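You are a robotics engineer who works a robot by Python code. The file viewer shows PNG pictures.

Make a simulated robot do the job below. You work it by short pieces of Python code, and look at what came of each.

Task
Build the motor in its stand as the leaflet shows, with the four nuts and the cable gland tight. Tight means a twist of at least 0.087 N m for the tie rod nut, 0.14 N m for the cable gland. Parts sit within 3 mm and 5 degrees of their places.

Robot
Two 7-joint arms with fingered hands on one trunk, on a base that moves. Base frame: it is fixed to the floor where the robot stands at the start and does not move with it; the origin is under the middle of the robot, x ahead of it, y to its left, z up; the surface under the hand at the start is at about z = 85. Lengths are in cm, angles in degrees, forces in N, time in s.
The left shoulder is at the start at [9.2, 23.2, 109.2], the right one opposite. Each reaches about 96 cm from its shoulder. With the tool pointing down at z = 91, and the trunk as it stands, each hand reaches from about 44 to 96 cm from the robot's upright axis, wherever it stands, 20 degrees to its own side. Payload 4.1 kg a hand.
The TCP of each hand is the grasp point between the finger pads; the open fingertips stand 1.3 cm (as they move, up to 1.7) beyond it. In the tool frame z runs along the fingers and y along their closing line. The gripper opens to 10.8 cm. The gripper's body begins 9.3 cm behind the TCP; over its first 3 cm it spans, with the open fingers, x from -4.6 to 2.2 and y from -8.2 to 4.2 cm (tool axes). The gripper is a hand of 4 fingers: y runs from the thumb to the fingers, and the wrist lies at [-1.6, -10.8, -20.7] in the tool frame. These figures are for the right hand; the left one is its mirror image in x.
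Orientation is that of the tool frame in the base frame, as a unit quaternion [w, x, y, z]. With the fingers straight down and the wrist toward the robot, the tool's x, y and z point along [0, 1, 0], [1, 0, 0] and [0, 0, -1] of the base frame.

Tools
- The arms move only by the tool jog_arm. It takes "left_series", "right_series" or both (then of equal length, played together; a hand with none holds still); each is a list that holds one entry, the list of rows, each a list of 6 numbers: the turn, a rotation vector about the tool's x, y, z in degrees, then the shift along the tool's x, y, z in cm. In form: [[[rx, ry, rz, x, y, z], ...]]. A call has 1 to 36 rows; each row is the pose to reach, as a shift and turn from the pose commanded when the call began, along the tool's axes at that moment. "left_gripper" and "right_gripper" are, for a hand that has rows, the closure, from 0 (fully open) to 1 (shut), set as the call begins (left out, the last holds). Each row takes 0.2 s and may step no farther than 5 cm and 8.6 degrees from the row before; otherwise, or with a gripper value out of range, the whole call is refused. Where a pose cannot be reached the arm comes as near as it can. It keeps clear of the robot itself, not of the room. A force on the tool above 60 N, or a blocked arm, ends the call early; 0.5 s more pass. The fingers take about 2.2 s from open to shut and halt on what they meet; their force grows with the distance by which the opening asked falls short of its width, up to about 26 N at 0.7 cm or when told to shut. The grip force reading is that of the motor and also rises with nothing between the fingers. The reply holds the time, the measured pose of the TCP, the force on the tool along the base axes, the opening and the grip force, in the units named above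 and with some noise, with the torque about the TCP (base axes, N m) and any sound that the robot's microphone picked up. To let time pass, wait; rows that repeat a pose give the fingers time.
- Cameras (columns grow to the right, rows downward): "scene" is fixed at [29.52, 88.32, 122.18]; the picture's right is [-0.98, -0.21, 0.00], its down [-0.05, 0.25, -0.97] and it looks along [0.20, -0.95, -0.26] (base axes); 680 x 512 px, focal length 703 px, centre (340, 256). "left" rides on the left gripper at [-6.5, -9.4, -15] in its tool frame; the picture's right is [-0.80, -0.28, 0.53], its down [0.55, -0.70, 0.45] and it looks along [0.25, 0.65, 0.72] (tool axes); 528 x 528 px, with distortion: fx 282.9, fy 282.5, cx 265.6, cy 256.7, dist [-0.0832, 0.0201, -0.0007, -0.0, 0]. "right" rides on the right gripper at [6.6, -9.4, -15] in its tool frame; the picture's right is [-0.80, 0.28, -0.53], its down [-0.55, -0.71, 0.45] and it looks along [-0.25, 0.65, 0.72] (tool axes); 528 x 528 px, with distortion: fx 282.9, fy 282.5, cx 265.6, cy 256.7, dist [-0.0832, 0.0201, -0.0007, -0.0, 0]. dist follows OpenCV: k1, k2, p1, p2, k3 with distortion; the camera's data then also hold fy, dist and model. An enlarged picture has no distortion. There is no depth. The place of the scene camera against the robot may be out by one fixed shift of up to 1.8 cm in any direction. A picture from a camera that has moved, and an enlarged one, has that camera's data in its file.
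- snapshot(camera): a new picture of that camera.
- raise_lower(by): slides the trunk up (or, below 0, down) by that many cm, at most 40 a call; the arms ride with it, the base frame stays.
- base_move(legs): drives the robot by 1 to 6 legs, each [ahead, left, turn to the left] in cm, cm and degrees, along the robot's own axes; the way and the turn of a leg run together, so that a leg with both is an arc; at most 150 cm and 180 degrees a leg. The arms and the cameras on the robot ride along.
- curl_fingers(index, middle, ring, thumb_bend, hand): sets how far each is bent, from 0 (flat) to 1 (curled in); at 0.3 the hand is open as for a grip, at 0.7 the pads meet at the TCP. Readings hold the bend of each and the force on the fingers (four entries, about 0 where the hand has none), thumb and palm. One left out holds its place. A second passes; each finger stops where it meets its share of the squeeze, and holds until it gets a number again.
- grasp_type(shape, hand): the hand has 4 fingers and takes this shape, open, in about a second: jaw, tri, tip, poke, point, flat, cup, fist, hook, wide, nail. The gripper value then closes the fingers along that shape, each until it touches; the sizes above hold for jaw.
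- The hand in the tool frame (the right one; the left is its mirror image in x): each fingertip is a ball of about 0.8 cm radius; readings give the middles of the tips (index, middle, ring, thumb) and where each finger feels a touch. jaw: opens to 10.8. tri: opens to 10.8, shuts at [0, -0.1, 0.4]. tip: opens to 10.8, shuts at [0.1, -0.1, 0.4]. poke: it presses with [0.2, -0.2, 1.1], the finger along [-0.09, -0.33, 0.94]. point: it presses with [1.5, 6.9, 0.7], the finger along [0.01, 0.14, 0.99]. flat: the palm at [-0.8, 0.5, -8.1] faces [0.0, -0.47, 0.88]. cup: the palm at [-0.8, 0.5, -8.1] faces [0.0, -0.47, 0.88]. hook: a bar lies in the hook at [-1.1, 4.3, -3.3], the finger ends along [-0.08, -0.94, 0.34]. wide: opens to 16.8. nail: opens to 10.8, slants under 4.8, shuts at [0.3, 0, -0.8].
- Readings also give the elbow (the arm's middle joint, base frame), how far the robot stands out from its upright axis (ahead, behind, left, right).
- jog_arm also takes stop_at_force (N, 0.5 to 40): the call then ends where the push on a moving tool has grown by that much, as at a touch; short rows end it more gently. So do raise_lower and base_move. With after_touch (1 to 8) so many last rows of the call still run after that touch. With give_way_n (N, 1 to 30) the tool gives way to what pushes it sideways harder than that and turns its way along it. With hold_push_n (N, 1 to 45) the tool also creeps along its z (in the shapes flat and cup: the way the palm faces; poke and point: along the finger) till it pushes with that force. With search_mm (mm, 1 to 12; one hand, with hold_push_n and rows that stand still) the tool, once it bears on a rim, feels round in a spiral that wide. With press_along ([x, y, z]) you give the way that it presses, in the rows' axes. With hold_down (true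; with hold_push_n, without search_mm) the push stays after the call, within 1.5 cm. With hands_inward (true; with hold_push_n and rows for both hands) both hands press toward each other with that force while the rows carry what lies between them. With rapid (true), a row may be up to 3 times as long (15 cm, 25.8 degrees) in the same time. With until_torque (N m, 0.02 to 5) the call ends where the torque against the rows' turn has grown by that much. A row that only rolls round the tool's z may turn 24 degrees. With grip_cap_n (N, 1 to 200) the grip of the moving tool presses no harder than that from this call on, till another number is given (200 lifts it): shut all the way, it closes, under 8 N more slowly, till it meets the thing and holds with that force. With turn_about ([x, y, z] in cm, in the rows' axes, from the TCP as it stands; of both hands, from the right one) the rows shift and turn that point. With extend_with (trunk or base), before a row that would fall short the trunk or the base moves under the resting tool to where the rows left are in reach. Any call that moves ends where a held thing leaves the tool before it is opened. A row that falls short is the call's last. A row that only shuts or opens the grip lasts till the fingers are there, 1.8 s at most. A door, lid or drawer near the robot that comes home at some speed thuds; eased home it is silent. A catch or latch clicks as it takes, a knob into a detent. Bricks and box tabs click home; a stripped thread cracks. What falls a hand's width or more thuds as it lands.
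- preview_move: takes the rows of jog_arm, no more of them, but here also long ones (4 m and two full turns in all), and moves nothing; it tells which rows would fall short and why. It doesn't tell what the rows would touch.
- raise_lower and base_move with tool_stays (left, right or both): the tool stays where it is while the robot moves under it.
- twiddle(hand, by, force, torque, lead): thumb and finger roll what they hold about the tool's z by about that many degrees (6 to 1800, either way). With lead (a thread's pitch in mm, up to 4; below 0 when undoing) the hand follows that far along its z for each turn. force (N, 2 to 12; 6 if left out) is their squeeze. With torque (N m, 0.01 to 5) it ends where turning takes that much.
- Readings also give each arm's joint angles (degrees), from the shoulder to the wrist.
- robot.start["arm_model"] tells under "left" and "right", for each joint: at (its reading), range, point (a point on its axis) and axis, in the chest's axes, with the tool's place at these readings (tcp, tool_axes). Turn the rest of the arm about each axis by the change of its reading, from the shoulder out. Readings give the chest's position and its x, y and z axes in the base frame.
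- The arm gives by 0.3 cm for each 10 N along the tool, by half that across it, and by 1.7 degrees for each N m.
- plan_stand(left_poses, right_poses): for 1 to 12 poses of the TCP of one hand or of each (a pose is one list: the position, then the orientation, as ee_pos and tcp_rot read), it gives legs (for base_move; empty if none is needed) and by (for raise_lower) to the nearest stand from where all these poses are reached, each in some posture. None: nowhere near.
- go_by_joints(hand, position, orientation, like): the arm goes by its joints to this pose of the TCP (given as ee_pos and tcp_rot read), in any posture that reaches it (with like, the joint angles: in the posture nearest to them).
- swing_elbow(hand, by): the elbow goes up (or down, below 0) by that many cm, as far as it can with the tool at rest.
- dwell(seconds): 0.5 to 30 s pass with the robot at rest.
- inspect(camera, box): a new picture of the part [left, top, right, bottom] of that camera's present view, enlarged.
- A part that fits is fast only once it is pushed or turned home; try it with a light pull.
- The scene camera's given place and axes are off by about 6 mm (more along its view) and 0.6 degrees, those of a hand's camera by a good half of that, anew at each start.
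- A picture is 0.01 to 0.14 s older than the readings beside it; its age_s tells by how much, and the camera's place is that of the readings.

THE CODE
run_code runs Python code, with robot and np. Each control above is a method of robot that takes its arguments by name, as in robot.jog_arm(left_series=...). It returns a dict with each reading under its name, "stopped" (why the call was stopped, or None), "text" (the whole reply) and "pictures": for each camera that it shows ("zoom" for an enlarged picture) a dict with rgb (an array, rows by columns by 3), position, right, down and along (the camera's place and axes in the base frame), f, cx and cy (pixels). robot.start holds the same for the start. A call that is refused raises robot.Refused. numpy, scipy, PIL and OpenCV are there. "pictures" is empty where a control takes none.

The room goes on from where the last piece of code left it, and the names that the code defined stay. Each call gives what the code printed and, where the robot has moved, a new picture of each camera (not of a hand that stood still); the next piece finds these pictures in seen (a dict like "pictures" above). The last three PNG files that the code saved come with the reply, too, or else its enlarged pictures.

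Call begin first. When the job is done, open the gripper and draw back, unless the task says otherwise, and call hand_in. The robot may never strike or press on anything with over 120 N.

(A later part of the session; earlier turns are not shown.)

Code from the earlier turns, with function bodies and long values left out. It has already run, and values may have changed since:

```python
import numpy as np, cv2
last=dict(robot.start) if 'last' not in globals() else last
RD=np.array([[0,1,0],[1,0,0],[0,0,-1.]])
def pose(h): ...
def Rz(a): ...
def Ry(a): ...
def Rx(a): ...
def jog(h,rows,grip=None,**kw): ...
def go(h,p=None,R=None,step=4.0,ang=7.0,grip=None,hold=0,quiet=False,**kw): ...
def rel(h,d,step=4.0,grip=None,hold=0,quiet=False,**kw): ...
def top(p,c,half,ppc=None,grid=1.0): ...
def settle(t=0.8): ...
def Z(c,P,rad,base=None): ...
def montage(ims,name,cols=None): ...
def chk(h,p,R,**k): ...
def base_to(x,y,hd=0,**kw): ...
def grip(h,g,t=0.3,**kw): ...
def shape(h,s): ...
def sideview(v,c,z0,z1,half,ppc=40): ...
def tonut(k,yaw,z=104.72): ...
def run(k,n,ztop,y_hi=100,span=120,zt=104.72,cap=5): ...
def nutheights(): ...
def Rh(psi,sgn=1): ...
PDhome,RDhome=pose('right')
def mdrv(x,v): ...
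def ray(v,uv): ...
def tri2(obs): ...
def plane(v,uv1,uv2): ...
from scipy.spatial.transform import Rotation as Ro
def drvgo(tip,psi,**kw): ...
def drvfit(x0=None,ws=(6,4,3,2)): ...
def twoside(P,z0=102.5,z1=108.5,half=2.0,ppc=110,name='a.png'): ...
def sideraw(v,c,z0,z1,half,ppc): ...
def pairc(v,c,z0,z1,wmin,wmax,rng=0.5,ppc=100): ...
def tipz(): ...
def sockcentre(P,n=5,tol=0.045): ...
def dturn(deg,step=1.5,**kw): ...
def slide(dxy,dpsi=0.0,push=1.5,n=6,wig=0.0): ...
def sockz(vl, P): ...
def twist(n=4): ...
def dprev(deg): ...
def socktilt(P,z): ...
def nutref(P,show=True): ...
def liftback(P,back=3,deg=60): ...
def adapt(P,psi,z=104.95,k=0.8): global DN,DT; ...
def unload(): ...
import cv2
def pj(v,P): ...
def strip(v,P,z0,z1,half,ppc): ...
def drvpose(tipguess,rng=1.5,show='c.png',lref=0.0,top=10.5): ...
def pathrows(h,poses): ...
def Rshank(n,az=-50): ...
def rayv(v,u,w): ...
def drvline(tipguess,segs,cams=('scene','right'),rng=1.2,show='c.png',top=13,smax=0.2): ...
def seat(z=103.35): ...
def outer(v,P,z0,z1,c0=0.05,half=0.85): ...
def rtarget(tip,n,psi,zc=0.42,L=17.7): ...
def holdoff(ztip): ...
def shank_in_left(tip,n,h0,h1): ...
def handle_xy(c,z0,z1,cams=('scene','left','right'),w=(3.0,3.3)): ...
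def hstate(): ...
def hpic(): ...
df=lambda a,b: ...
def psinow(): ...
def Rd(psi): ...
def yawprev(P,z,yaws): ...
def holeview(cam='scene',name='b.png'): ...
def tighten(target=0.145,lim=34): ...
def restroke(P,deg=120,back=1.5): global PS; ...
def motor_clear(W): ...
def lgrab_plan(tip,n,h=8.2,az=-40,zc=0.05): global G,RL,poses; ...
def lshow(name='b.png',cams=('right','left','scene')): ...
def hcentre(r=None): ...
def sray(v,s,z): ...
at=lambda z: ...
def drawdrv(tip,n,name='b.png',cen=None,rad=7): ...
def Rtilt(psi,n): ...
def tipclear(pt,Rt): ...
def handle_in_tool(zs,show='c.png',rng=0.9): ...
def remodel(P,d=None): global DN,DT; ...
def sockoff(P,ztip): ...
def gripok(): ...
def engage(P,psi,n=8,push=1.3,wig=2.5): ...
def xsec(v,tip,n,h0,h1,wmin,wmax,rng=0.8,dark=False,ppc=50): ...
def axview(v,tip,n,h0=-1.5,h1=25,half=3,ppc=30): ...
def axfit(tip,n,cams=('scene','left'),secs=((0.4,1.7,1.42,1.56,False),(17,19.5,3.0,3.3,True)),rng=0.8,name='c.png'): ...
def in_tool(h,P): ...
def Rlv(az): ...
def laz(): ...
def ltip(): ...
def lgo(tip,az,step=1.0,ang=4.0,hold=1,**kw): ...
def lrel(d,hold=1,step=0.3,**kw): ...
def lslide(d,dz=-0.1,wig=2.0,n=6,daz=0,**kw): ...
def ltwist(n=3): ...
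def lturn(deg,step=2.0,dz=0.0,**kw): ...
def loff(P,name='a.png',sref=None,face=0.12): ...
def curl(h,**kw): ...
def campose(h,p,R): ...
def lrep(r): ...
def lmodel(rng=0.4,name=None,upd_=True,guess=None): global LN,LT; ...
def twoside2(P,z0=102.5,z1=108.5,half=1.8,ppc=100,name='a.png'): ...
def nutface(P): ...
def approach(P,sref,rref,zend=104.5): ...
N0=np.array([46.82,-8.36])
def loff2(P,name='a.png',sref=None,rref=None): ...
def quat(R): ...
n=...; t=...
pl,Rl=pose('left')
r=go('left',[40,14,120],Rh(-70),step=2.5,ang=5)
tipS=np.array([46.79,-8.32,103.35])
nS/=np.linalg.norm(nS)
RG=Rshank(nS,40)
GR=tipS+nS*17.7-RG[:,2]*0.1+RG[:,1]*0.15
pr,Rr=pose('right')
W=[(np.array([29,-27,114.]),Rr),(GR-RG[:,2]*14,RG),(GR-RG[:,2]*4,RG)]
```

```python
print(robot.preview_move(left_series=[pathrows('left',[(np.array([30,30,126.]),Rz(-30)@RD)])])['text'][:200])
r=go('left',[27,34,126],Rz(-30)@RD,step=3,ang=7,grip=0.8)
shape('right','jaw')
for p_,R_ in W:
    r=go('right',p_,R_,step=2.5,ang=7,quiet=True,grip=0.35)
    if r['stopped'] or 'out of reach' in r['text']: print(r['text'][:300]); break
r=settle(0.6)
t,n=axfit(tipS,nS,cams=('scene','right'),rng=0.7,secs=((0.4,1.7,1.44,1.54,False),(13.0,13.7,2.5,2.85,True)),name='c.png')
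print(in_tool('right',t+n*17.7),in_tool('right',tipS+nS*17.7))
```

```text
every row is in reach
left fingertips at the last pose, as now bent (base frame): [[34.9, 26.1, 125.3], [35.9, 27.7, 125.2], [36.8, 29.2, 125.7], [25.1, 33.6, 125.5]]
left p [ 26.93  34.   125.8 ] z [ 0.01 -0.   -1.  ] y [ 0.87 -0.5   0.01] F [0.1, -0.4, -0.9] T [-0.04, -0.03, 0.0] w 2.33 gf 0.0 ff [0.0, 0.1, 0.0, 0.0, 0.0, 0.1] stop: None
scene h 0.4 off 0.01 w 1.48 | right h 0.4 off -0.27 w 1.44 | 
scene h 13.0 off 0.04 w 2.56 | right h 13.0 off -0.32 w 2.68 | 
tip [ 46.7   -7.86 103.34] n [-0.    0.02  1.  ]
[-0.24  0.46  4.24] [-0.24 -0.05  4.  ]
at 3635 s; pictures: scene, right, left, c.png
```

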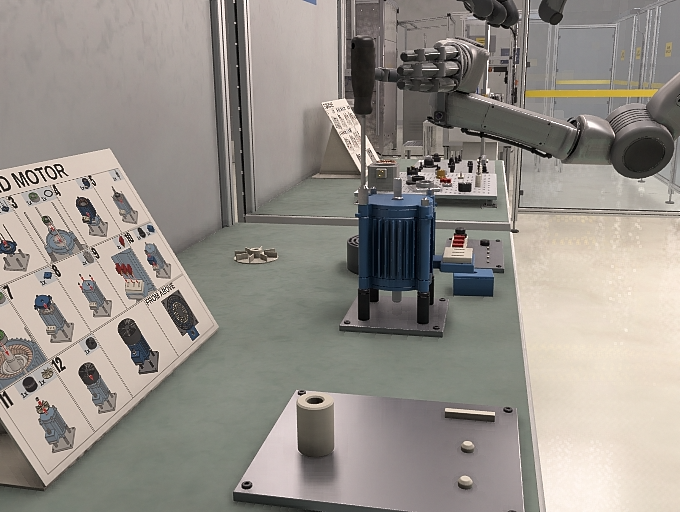

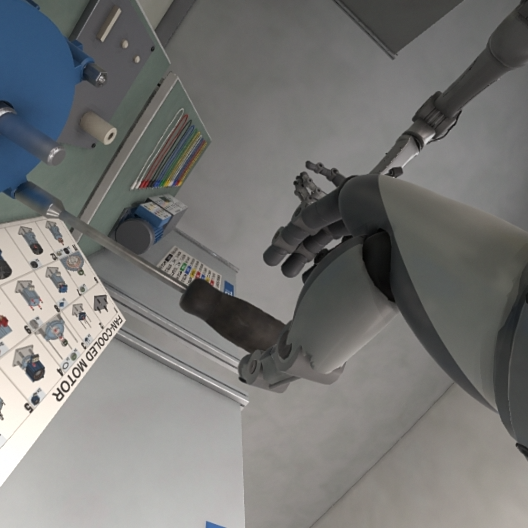

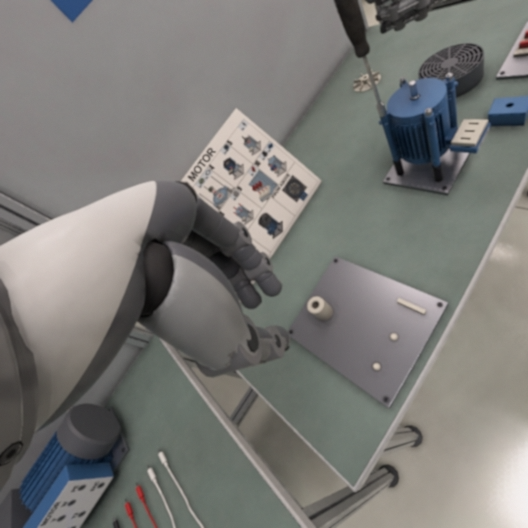

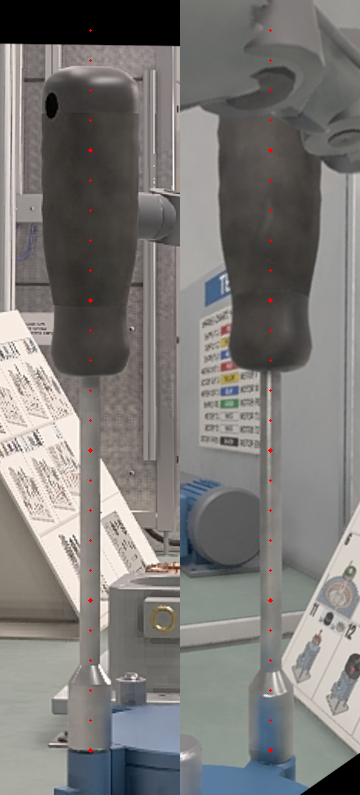

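```python
r=jog('right',[[0,0,0,0,0.3,1.3],[0,0,0,0,0.3,2.7],[0,0,0,0,0.3,4.0],[0,0,0,0,0.3,4.0]],grip=0.45)
r=jog('right',[[0]*6],grip=1.0,grip_cap_n=14); r=settle(0.5)
print(r['right_finger forces'],r['right_fingertips'],r.get('right_touch'),r['right_wrist_force'],r['right_torque'],r['right_gripper_width'])
t,n=axfit(tipS,nS,cams=('scene','right'),rng=0.7,secs=((0.4,1.7,1.44,1.54,False),(13.0,13.7,2.5,2.85,True)),name='c.png')
print(in_tool('right',t+n*17.7),in_tool('right',tipS+nS*17.7))
```

```text
[5.8, 4.4, 2.7, 0.1, 13.0, 0.1] [[0.92, 1.81, 0.43], [-0.98, 1.85, 0.37], [-2.7, 1.88, 0.13], [-0.15, -2.33, 0.33]] [[0.85, 1.24, 0.38], [-0.91, 1.24, 0.5], [-2.73, 1.36, 0.15], [-0.17, -1.89, 0.3]] [1.1, -0.3, 0.5] [-0.01, -0.05, -0.01] 2.61
scene h 0.4 off 0.01 w 1.48 | right h 0.4 off -0.29 w 1.44 | 
scene h 13.0 off -0.04 w 2.52 | right h 13.0 off -0.35 w 2.70 | 
tip [ 46.68  -7.78 103.34] n [0.   0.03 1.  ]
[-0.22  0.24  0.72] [-0.22 -0.5   0.22]
at 3639 s; pictures: scene, right, c.png
```

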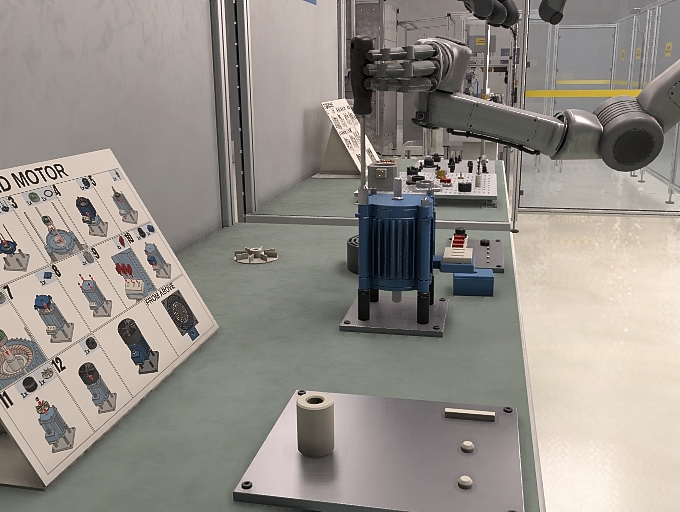

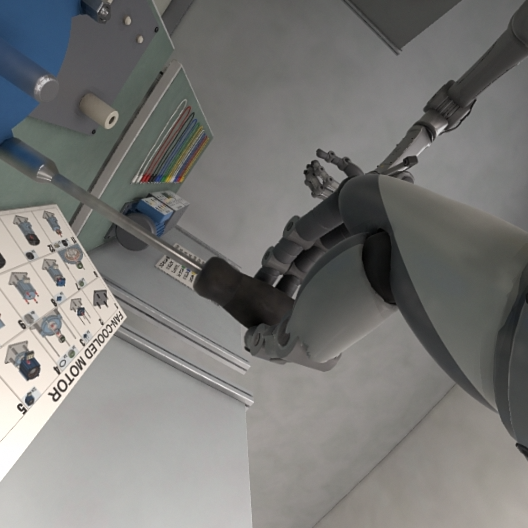

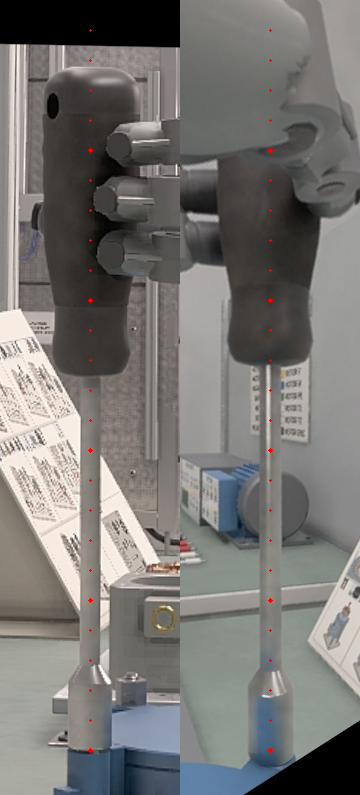

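```python
r=jog('right',[[0]*6,[0]*6,[0]*6,[0]*6,[0,0,0,0,0,0.15],[0,0,0,0,0,0.32],[0,0,0,0,0,0.32]],grip=0.55)
r=jog('right',[[0]*6],grip=1.0,grip_cap_n=14)
T=[]
for i in range(3): r=settle(0.5); T.append([t for t in r['right_touch']])
print(r['right_finger forces'],r['right_fingertips'],np.mean(T,0),r['right_wrist_force'],r['right_torque'],r['right_gripper_width'])
print(in_tool('right',tipS+nS*17.7))
```

```text
[7.9, 4.0, 1.6, 0.0, 13.4, 0.0] [[0.89, 1.85, 0.5], [-1.0, 2.1, 0.45], [-2.78, 2.15, -0.03], [-0.07, -2.33, 0.3]] [[ 0.81  1.41  0.45]
 [-1.01  1.5   0.4 ]
 [-2.73  1.52 -0.04]
 [-0.07 -1.68  0.29]] [0.5, 0.0, -1.0] [0.01, -0.05, 0.02] 2.61
[ 0.06 -0.43 -0.18]
at 3644 s; pictures: scene, right
```

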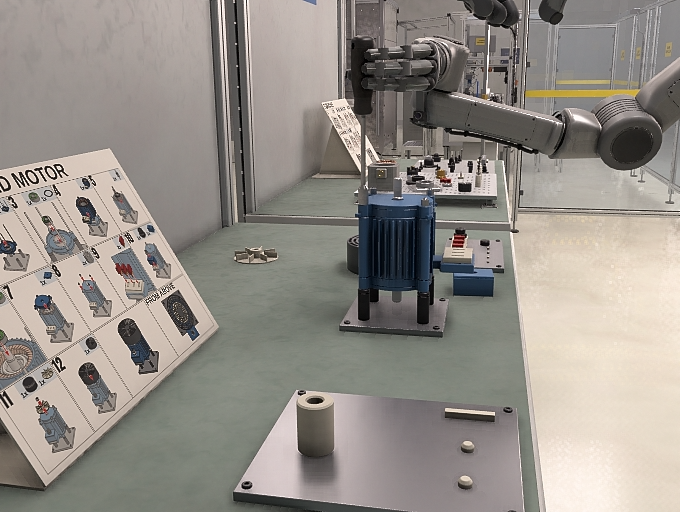

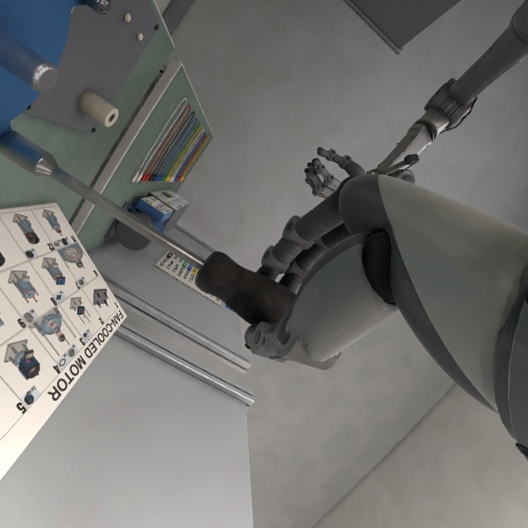

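```python
def rrep(r): print(r['right_ee_pos'],r['right_finger forces'],r['right_gripper_width'],[t and t[2] for t in (r.get('right_touch') or [])],r['right_wrist_force'],r['stopped'],r.get('sound') or '', 'REACH' if 'out of reach' in r['text'] else '')
r=rel('right',[0,0,1.6],step=0.25,stop_at_force=7,quiet=True); rrep(r)
if not r['stopped']:
    r=rel('right',[0,0,5.4],step=1.5,quiet=True); rrep(r)
    r=go('right',[40,-21.6,128],Rh(20),step=2,ang=4,quiet=True); rrep(r)
    if r['right_gripper_width']>2.2:
        base_to(-5.6,-14.2,0); rrep(last if 'stopped' in last else r)
        RDv=RDhome
        W=[(np.array([68,-29,120.]),Rz(6.9)@Rx(-45)@RD),(np.array([74,-30,110.]),RDv),(np.array([78.6,-29.2,92]),RDv),(np.array([78.6,-29.2,86.8]),RDv)]
        print(robot.preview_move(right_series=[pathrows('right',W)])['text'][:300]); print(pose('right'))
```

```text
[46.61, -7.78, 122.7] [7.9, 3.4, 2.0, 0.0, 13.5, 0.0] 2.61 [0.44, 0.41, 0.03, 0.31] [-1.0, -0.1, -1.7] None  
[46.68, -7.79, 128.0] [7.9, 3.4, 1.9, 0.1, 13.5, 0.1] 2.6 [0.42, 0.38, 0.07, 0.39] [-0.2, 0.0, -0.8] None  
[40.07, -21.81, 127.87] [7.8, 3.5, 1.9, 0.0, 13.4, 0.0] 2.56 [0.4, 0.33, -0.02, 0.29] [-0.7, 0.0, -2.2] None  
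base [-5.5, -14.38, -0.0] None
[62.33, -28.26, 127.83] [7.6, 3.2, 1.6, 0.0, 12.6, 0.1] 2.63 [0.35, 0.31, -0.01, 0.3] [-1.3, 0.5, 0.3] None  
every row is in reach
right fingertips at the last pose, as now bent (base frame): [[80.4, -28.0, 86.5], [80.8, -29.7, 86.6], [81.1, -31.5, 86.9], [76.4, -29.5, 86.6]]
(array([ 62.33, -28.26, 127.83]), array([[-0.  , -0.34,  0.94],
       [ 0.  ,  0.94,  0.34],
       [-1.  ,  0.  , -0.  ]]))
at 3653 s; pictures: scene, right, left
```

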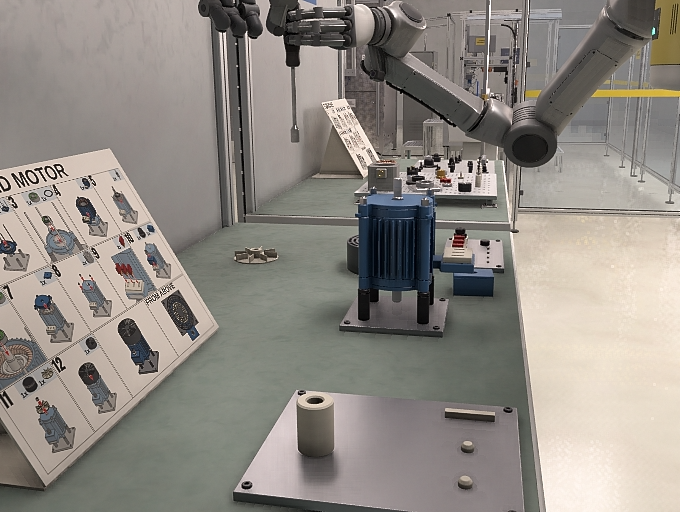

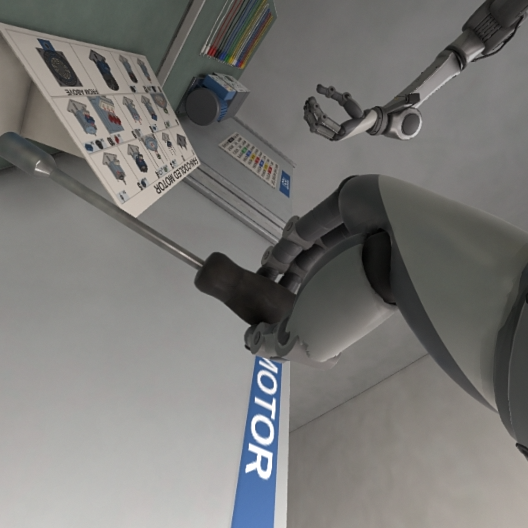

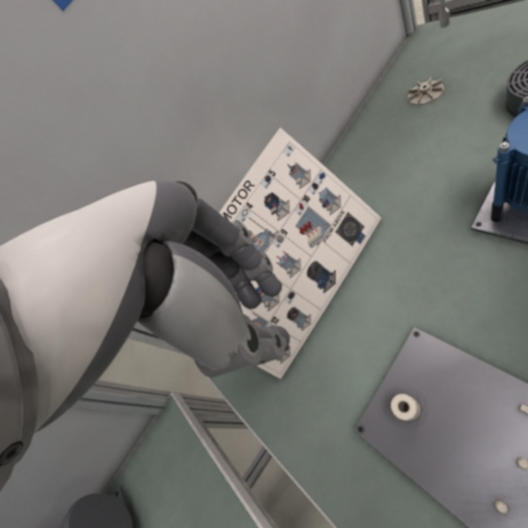

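```python
def interp(poses,step=2.5,ang=5.0,h='right'):
    p0,R0=pose(h); out=[]
    for p1,R1 in poses:
        rv=Ro.from_matrix(R0.T@R1).as_rotvec(); N=int(max(1,np.ceil(np.linalg.norm(p1-p0)/step),np.ceil(np.degrees(np.linalg.norm(rv))/ang)))
        out+=[(p0+(p1-p0)*(i/N),R0@Ro.from_rotvec(rv*i/N).as_matrix()) for i in range(1,N+1)]; p0,R0=p1,R1
    return out
ps=interp(W[:2],3,6); print(len(ps))
r=jog('right',pathrows('right',ps)); rrep(r)
Rp=RDhome@Ry(-2.0); print(Rp[:,0])
if r['right_gripper_width']>2.2:
    r=go('right',[78.6,-29.2,89.5],Rp,step=2.5,quiet=True); rrep(r)
```

```text
27
[74.19, -30.03, 110.15] [6.9, 2.7, 1.8, 0.0, 11.7, 0.1] 2.62 [0.43, 0.28, 0.01, 0.34] [0.2, 0.4, -0.7] None  
[-0.13  0.99 -0.03]
[78.69, -28.89, 89.2] [7.1, 3.1, 1.9, 0.0, 12.2, 0.1] 2.55 [0.4, 0.24, 0.0, 0.26] [1.2, -0.5, -1.3] None
at 3663 s; pictures: scene, right
```

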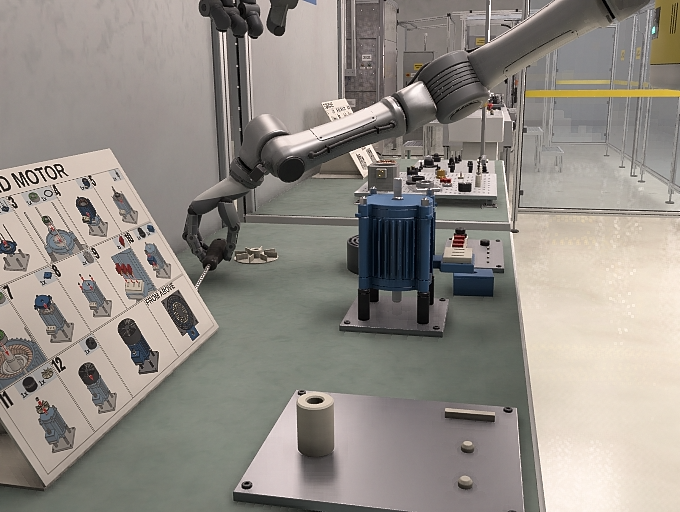

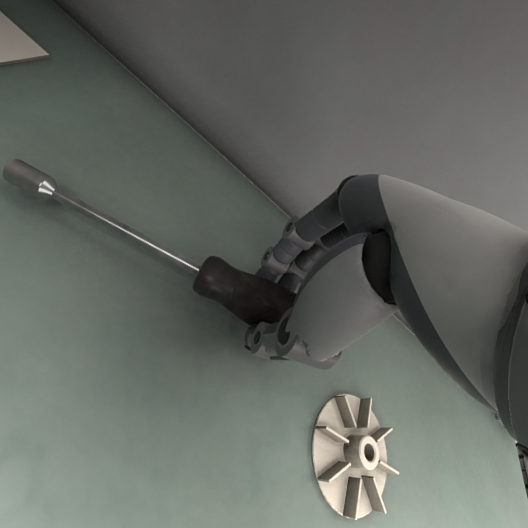

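```python
r=rel('right',[0,-0.3,-3.0],step=0.25,stop_at_force=3,quiet=True); rrep(r)
if r['stopped'] and r['right_ee_pos'][2]<87.3:
    r=jog('right',[[0]*6]*5,grip=0.45); rrep(r)
    r=rel('right',[0,0,4],step=1,quiet=True); r=rel('right',[-2,0,10],step=3,quiet=True); rrep(r)
    v=Z('right',[78,-23,86],14); o=v['rgb'].copy()
    for P in ([76.7,-11.9,86],[78.1,-24.4,86.8],[79.3,-35.1,86.8]):
        u=pj(v,P); cv2.circle(o,(int(u[0]),int(u[1])),3,(255,0,0),-1)
    montage([o],'a.png',1)
```

```text
[78.6, -29.49, 86.39] [8.3, 2.9, 1.7, 0.0, 12.9, 0.1] 2.57 [0.37, 0.27, -0.04, 0.24] [-0.3, 0.7, -0.5] None
at 3667 s; pictures: scene, right
```

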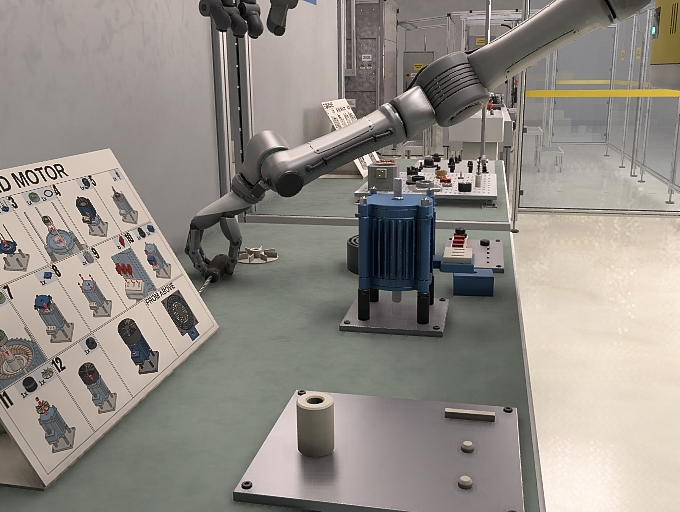

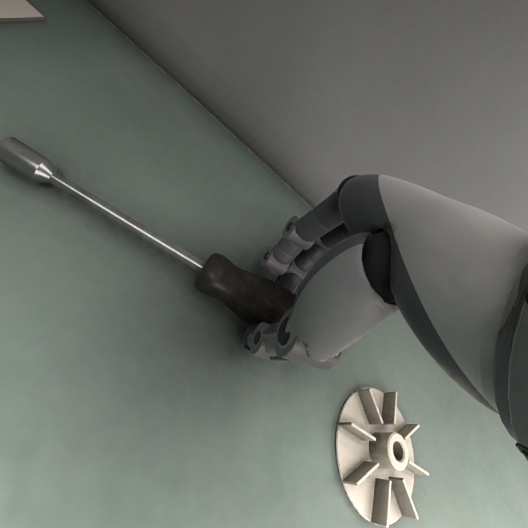

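```python
r=rel('right',[0,0,-0.6],step=0.1,stop_at_force=2.5,quiet=True); rrep(r)
if r['stopped']:
    r=jog('right',[[0,0,0,0,0,-0.05]]*5,grip=0.45); rrep(r)
    r=rel('right',[0,0,4],step=1,quiet=True); r=rel('right',[-2,0,10],step=3,quiet=True); rrep(r)
    v=Z('right',[78,-23,86],14); o=v['rgb'].copy()
    for P in ([76.7,-11.9,86],[78.1,-24.4,86.8],[79.3,-35.1,86.8]):
        u=pj(v,P); cv2.circle(o,(int(u[0]),int(u[1])),3,(255,0,0),-1)
    montage([o],'a.png',1)
```

```text
[78.6, -29.48, 86.38] [7.8, 3.2, 1.9, 0.1, 12.5, 0.0] 2.58 [0.39, 0.4, 0.02, 0.29] [0.7, -0.5, -0.1] stopped in row 4 (right hand): the force on the tool changed by as much as was asked; the commanded pose now lies on the row's line, as far along as the tool got  
[78.55, -29.29, 86.47] [0.0, 0.0, 0.1, 0.1, 0.0, 0.1] 5.66 [] [-0.3, -1.0, 0.9] None  
[76.65, -29.36, 100.41] [0.0, 0.0, 0.1, 0.1, 0.1, 0.0] 5.67 [] [-0.1, 0.0, 1.0] None
at 3673 s; pictures: scene, right, a.png
```

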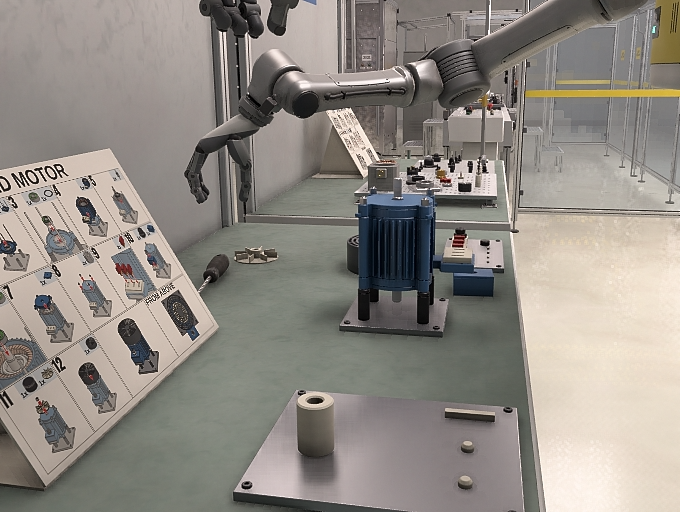

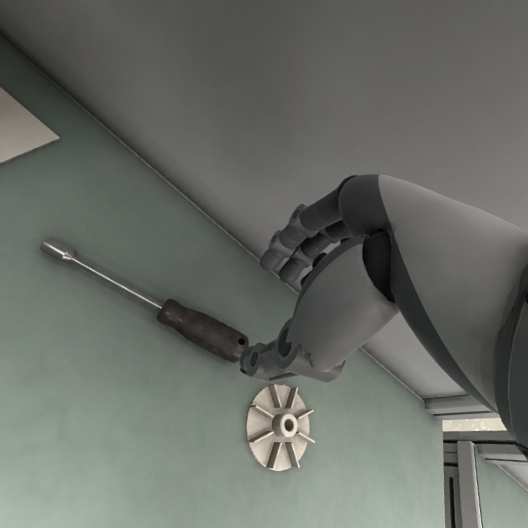

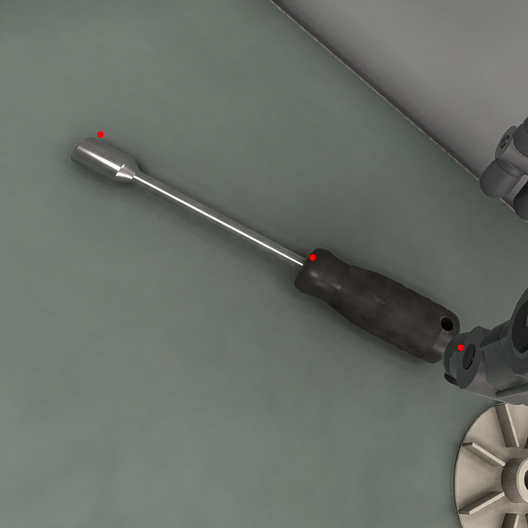

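```python
def insp(cam,b):
    r=robot.inspect(camera=cam,box=[int(x) for x in b]); return r['pictures']['zoom']
a=insp('scene',[100,235,160,310]); b=insp('scene',[125,225,180,295]); c=insp('scene',[5,370,85,460]); d=insp('scene',[65,335,125,420]); e=insp('scene',[105,300,170,380]); f=insp('scene',[140,275,215,345])
montage([x['rgb'] for x in (a,b,c)],'a.png',3); montage([x['rgb'] for x in (d,e,f)],'b.png',3)
vF=Z('right',[76.5,-43,86],5.5); vFs=Z('scene',[76.5,-43,86],5.5)
montage([vF['rgb'],vFs['rgb']],'c.png',2)
```

```text
at 3673 s; pictures: a.png, b.png, c.png
```

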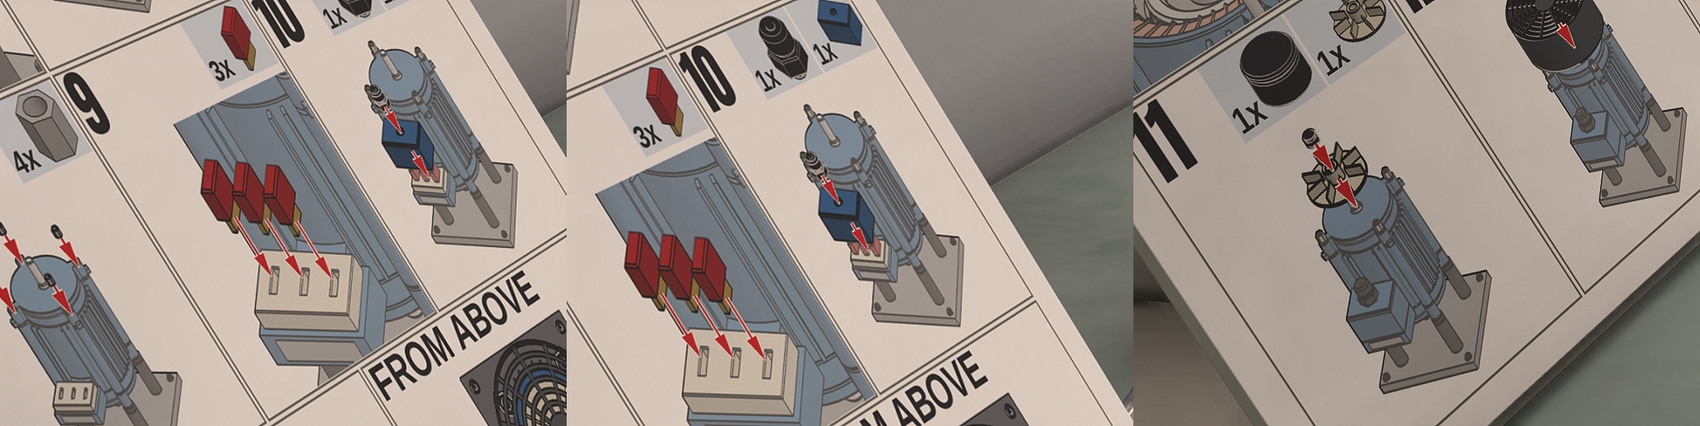

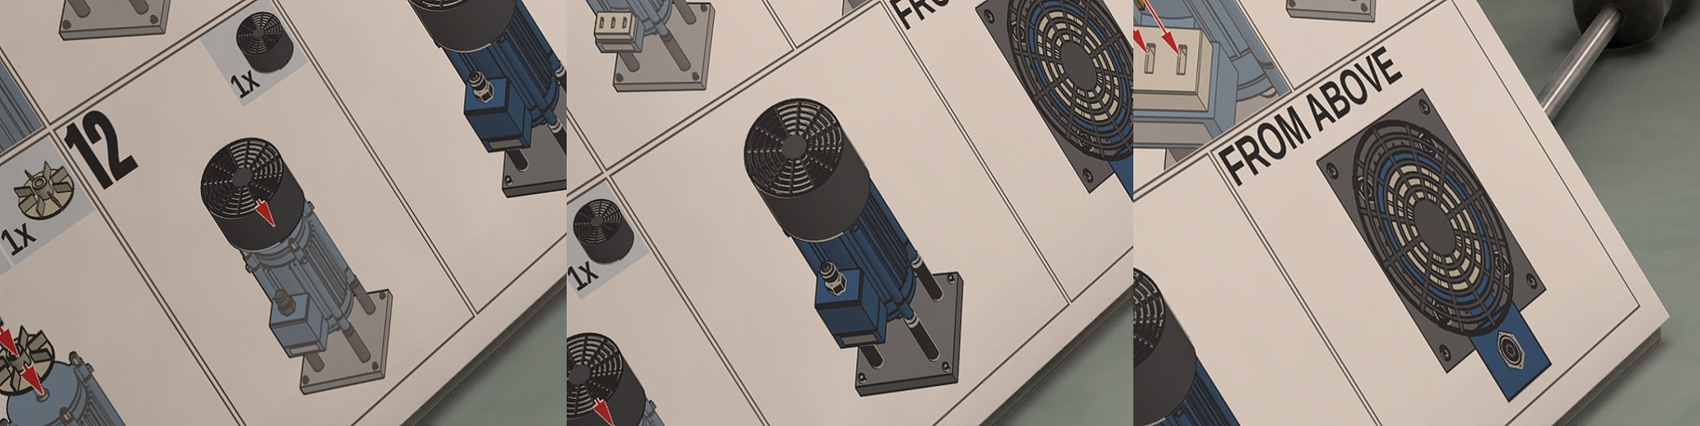

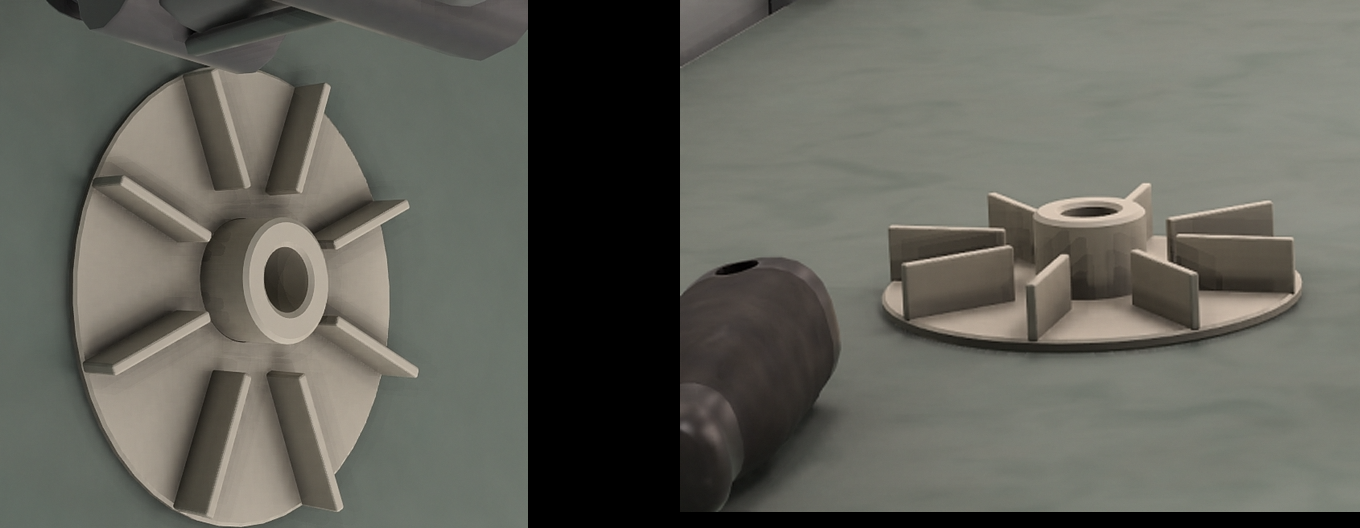

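```python
r=go('right',[60,-42,116],Rz(40)@RD,step=3.5,ang=7)
base_to(-25.6,-20.5,0)
print(pose('right')[0],pose('left')[0],last['chest position'])
def Rtip(a,yaw=0):  # closing line along y (fingers on +y), fingers leaning forward (+x) by a
    return Rz(yaw)@Ry(-a)@Rz(90)@RD
print(Rtip(40))
for a in (20,35,50):
    chk('right',[33.4,-14.6,98],Rtip(a)); chk('right',[35.2,-52,88.5],Rtip(a))
Rb=Ry(-12)@Rz(180)@RD; print(Rb); chk('right',[33.4,-12.7,98],Rb); chk('left',[33.4,-12.7,98],Rb)
```

```text
right p [ 60.1 -42.2 116.1] z [-0.  0. -1.] y [ 0.76  0.65 -0.  ] F [0.6, -0.6, -1.0] T [0.02, 0.02, -0.01] w 5.67 gf 0.3 ff [0.0, 0.0, 0.1, 0.1, 0.1, 0.0] stop: None
base [-25.67, -20.2, 0.1] None
[ 40.08 -47.92 116.11] [ 28.98  21.66 126.04] [-24.81, -20.17, 137.96]
[[-0.77  0.    0.64]
 [ 0.    1.    0.  ]
 [-0.64  0.   -0.77]]
chk [ 33.4 -14.6  98. ] q [ 49.  30. -68. 106.  44. -52. -14.] e0.00 m38 minz 96.0 elbow [ 13. -56. 117.]
chk [ 35.2 -52.   88.5] q [ 26.  56. -43.  94.  89. -47. -77.] e0.00 m50 minz 86.5 elbow [ -1. -73. 119.]
chk [ 33.4 -14.6  98. ] q [ 41.  28. -68. 109.  21. -51. -13.] e0.00 m35 minz 95.6 elbow [  9. -56. 113.]
chk [ 35.2 -52.   88.5] q [ 22.  61. -49. 101.  82. -26. -80.] e0.00 m43 minz 86.1 elbow [ -4. -75. 120.]
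chk [ 33.4 -14.6  98. ] q [ 33.  26. -67. 108.  -1. -46. -14.] e0.00 m36 minz 95.3 elbow [  5. -56. 109.]
chk [ 35.2 -52.   88.5] q [ 20.  63. -60. 101.  54.  -2. -63.] e0.00 m43 minz 85.8 elbow [ -6. -76. 121.]
[[-0.   -0.98  0.21]
 [-1.    0.    0.  ]
 [-0.   -0.21 -0.98]]
chk [ 33.4 -12.7  98. ] q [  81.   10.  -86.   66.  109.  -83. -113.] e0.00 m32 minz 95.2 elbow [ 21. -38. 132.]
chk [ 33.4 -12.7  98. ] q [ 79.  29. -98.  62. -65.  81.  41.] e0.00 m34 minz 95.2 elbow [ 21.  10. 133.]
at 3678 s; pictures: scene, right, left
```

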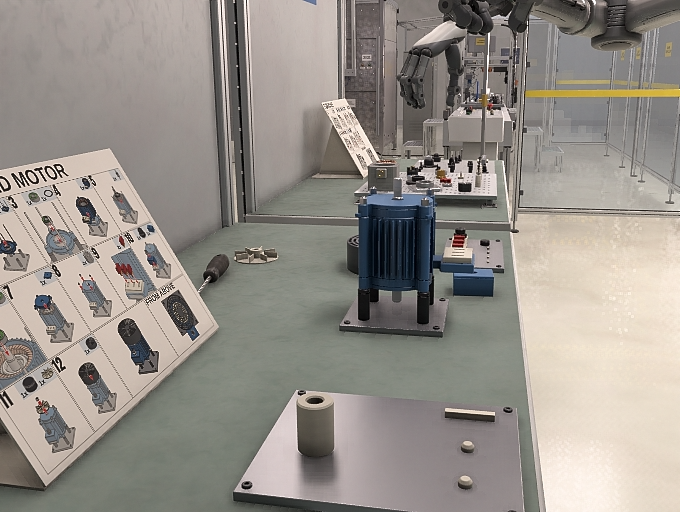

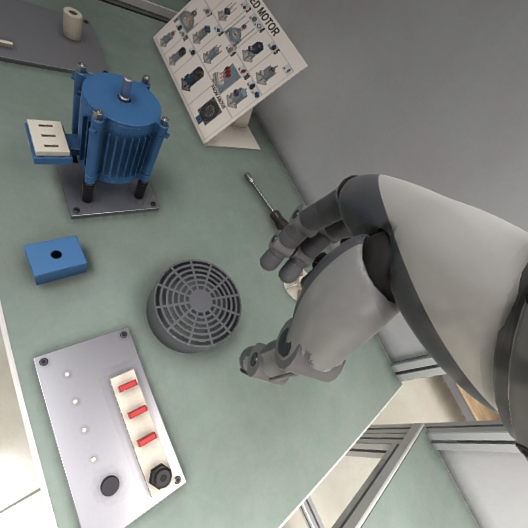

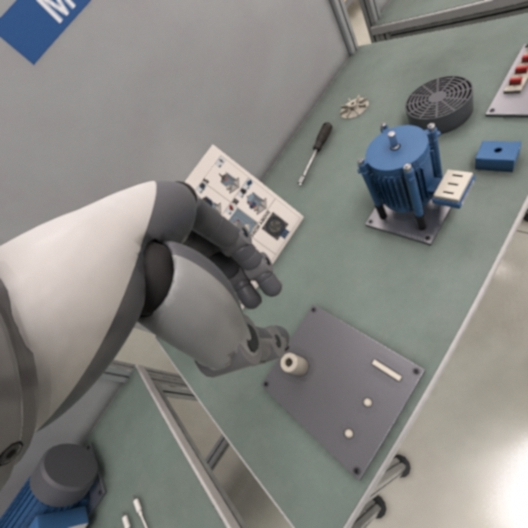

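```python
vT=Z('right',[35,-54,88],9); vTs=Z('scene',[35,-50,88],4)
montage([top(vT,[34,-54,88.9],9,40,1),sideview(vTs,[35.2,-48.2],85,91,3.5,100)],'b.png',2)
shape('right','tip')
r=go('right',[41,-21,113],RD,step=3.5,ang=7,grip=0.8,hold=2)
vB=Z('right',[33.4,-12.75,95.65],4.5); vBs=Z('scene',[33.4,-12.75,97],5)
montage([top(vB,[33.4,-12.75,95.65],4.5,80,1),sideview(vBs,[33.4,-12.75],92,104,4.5,60)],'a.png',2)
```

```text
right p [ 40.95 -21.03 113.14] z [ 0. -0. -1.] y [1. 0. 0.] F [0.5, 0.0, -0.7] T [-0.01, 0.03, 0.02] w 2.09 gf 0.0 ff [0.0, 0.0, 0.0, 0.0, 0.1, 0.1] stop: None
at 3682 s; pictures: scene, right, b.png, a.png
```

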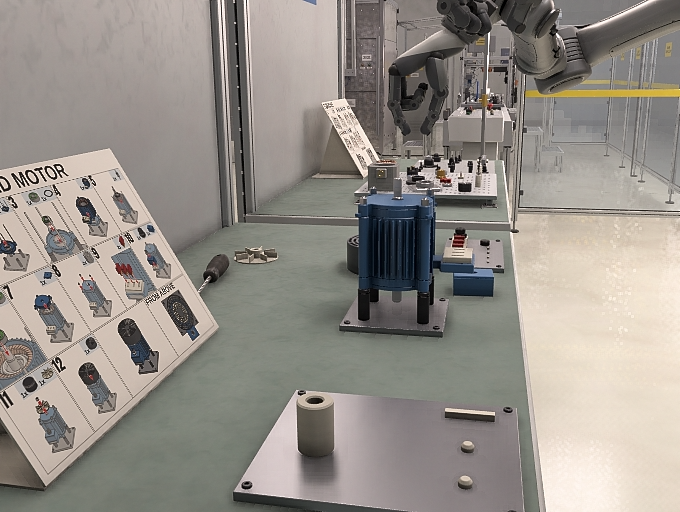

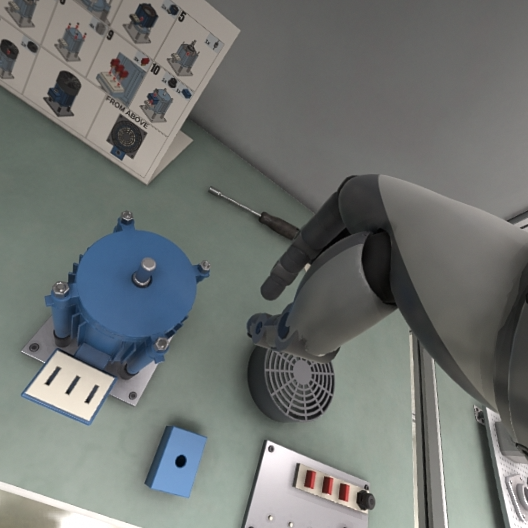

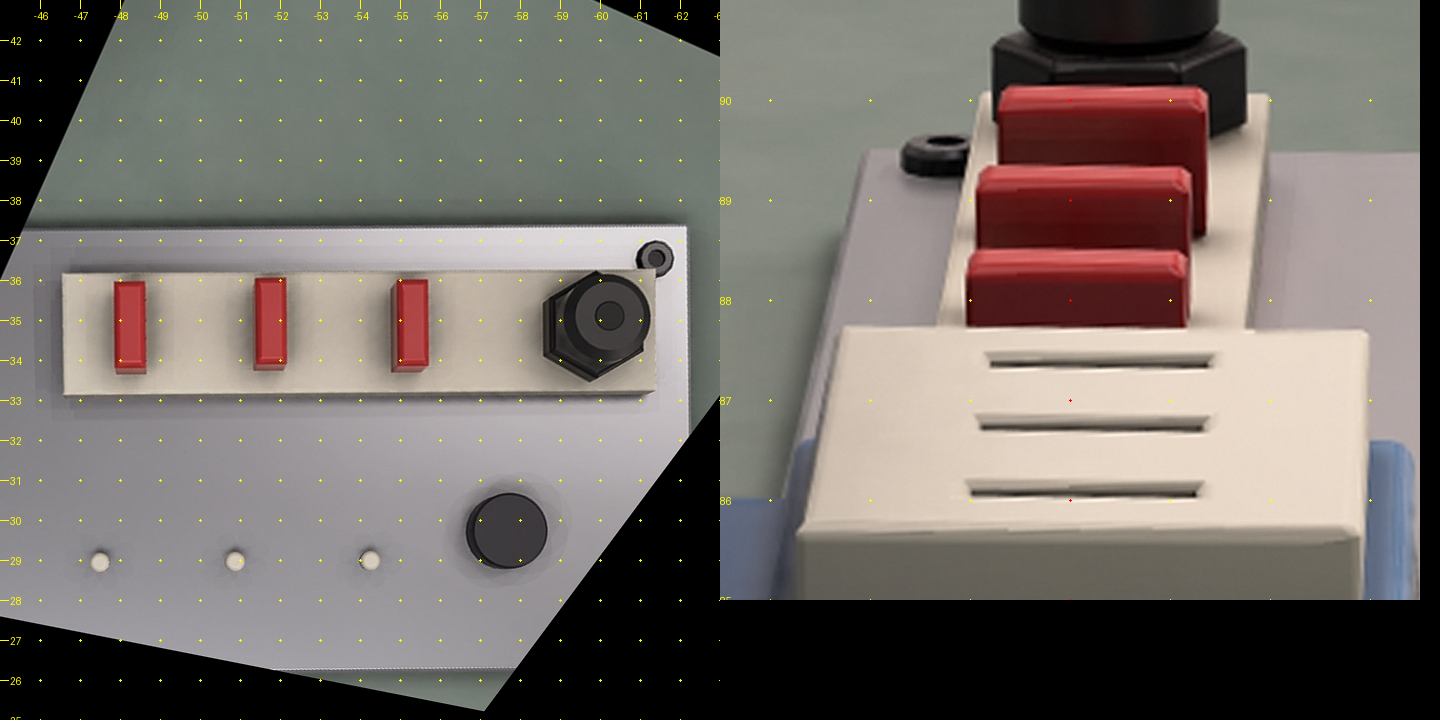

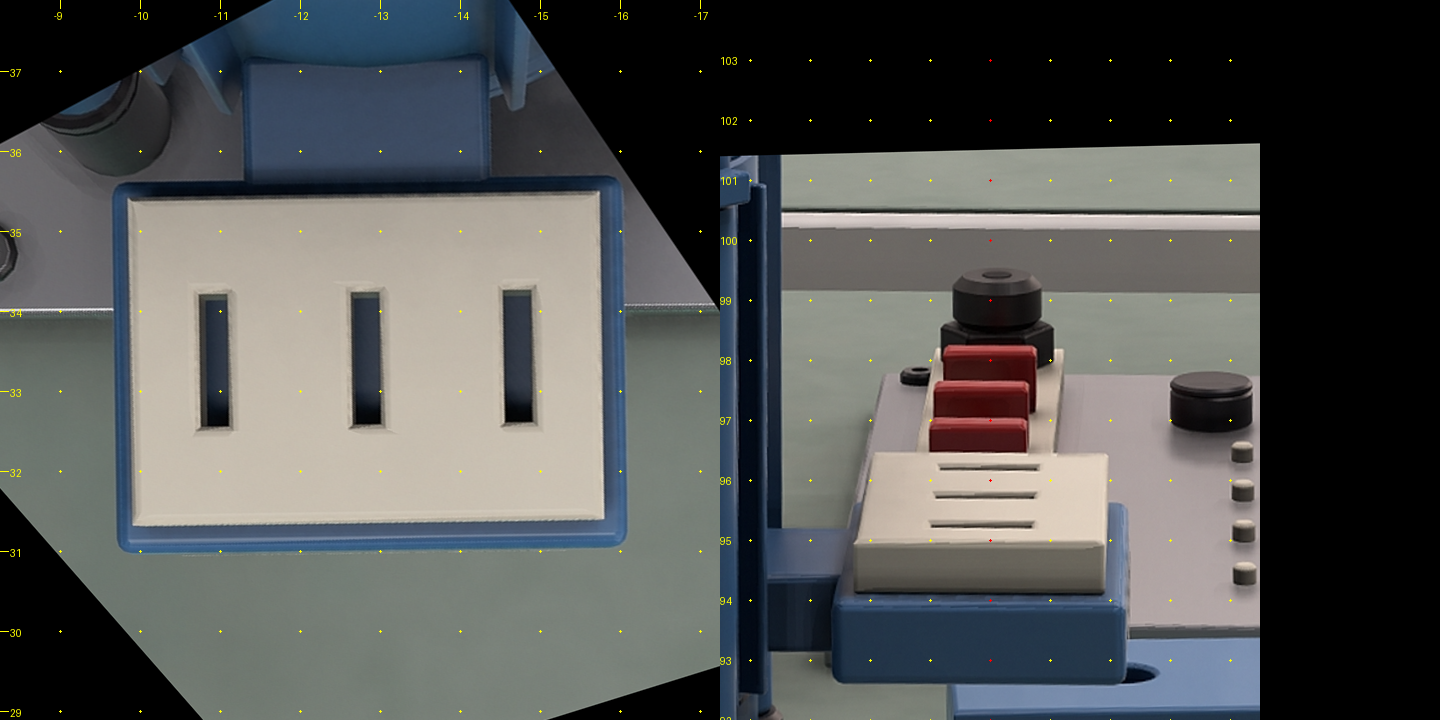

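```python
def profile(h='right'):
    p,R=pose(h); v=Z('scene',p+[0,0,4],8.5); return sideview(v,p[:2],p[2]-2.5,p[2]+10.5,8,45)
r=go('right',[38,-21,112],RD,quiet=True,hold=2); print(pose('right')[0],last['right_fingertips'])
ims=[profile()]
shape('right','nail'); grip('right',0.79); ims.append(profile())
grip('right',0.92); ims.append(profile())
montage(ims,'a.png',3)
```

```text
[ 38.17 -21.04 111.86] [[-0.1, 1.82, 0.47], [-0.86, -0.34, -5.14], [-2.69, -0.65, -6.01], [-0.1, -1.87, 0.34]]
grip 0.79 w 2.2 gf 0.1 ff [0.0, 0.0, 0.0, 0.0, 0.0, 0.0] tips [[0.19, 1.87, -0.64], [-0.91, -0.45, -5.12], [-2.71, -0.73, -6.0], [-0.06, -2.06, -0.94]] F [0.2, 0.4, -0.1]
grip 0.92 w 0.78 gf 0.1 ff [0.0, 0.1, 0.0, 0.0, 0.1, 0.0] tips [[0.17, 1.18, -0.68], [-0.86, -0.44, -5.11], [-2.71, -0.83, -5.87], [0.04, -1.33, -0.93]] F [-0.2, -0.4, 0.2]
at 3688 s; pictures: scene, right, a.png
```

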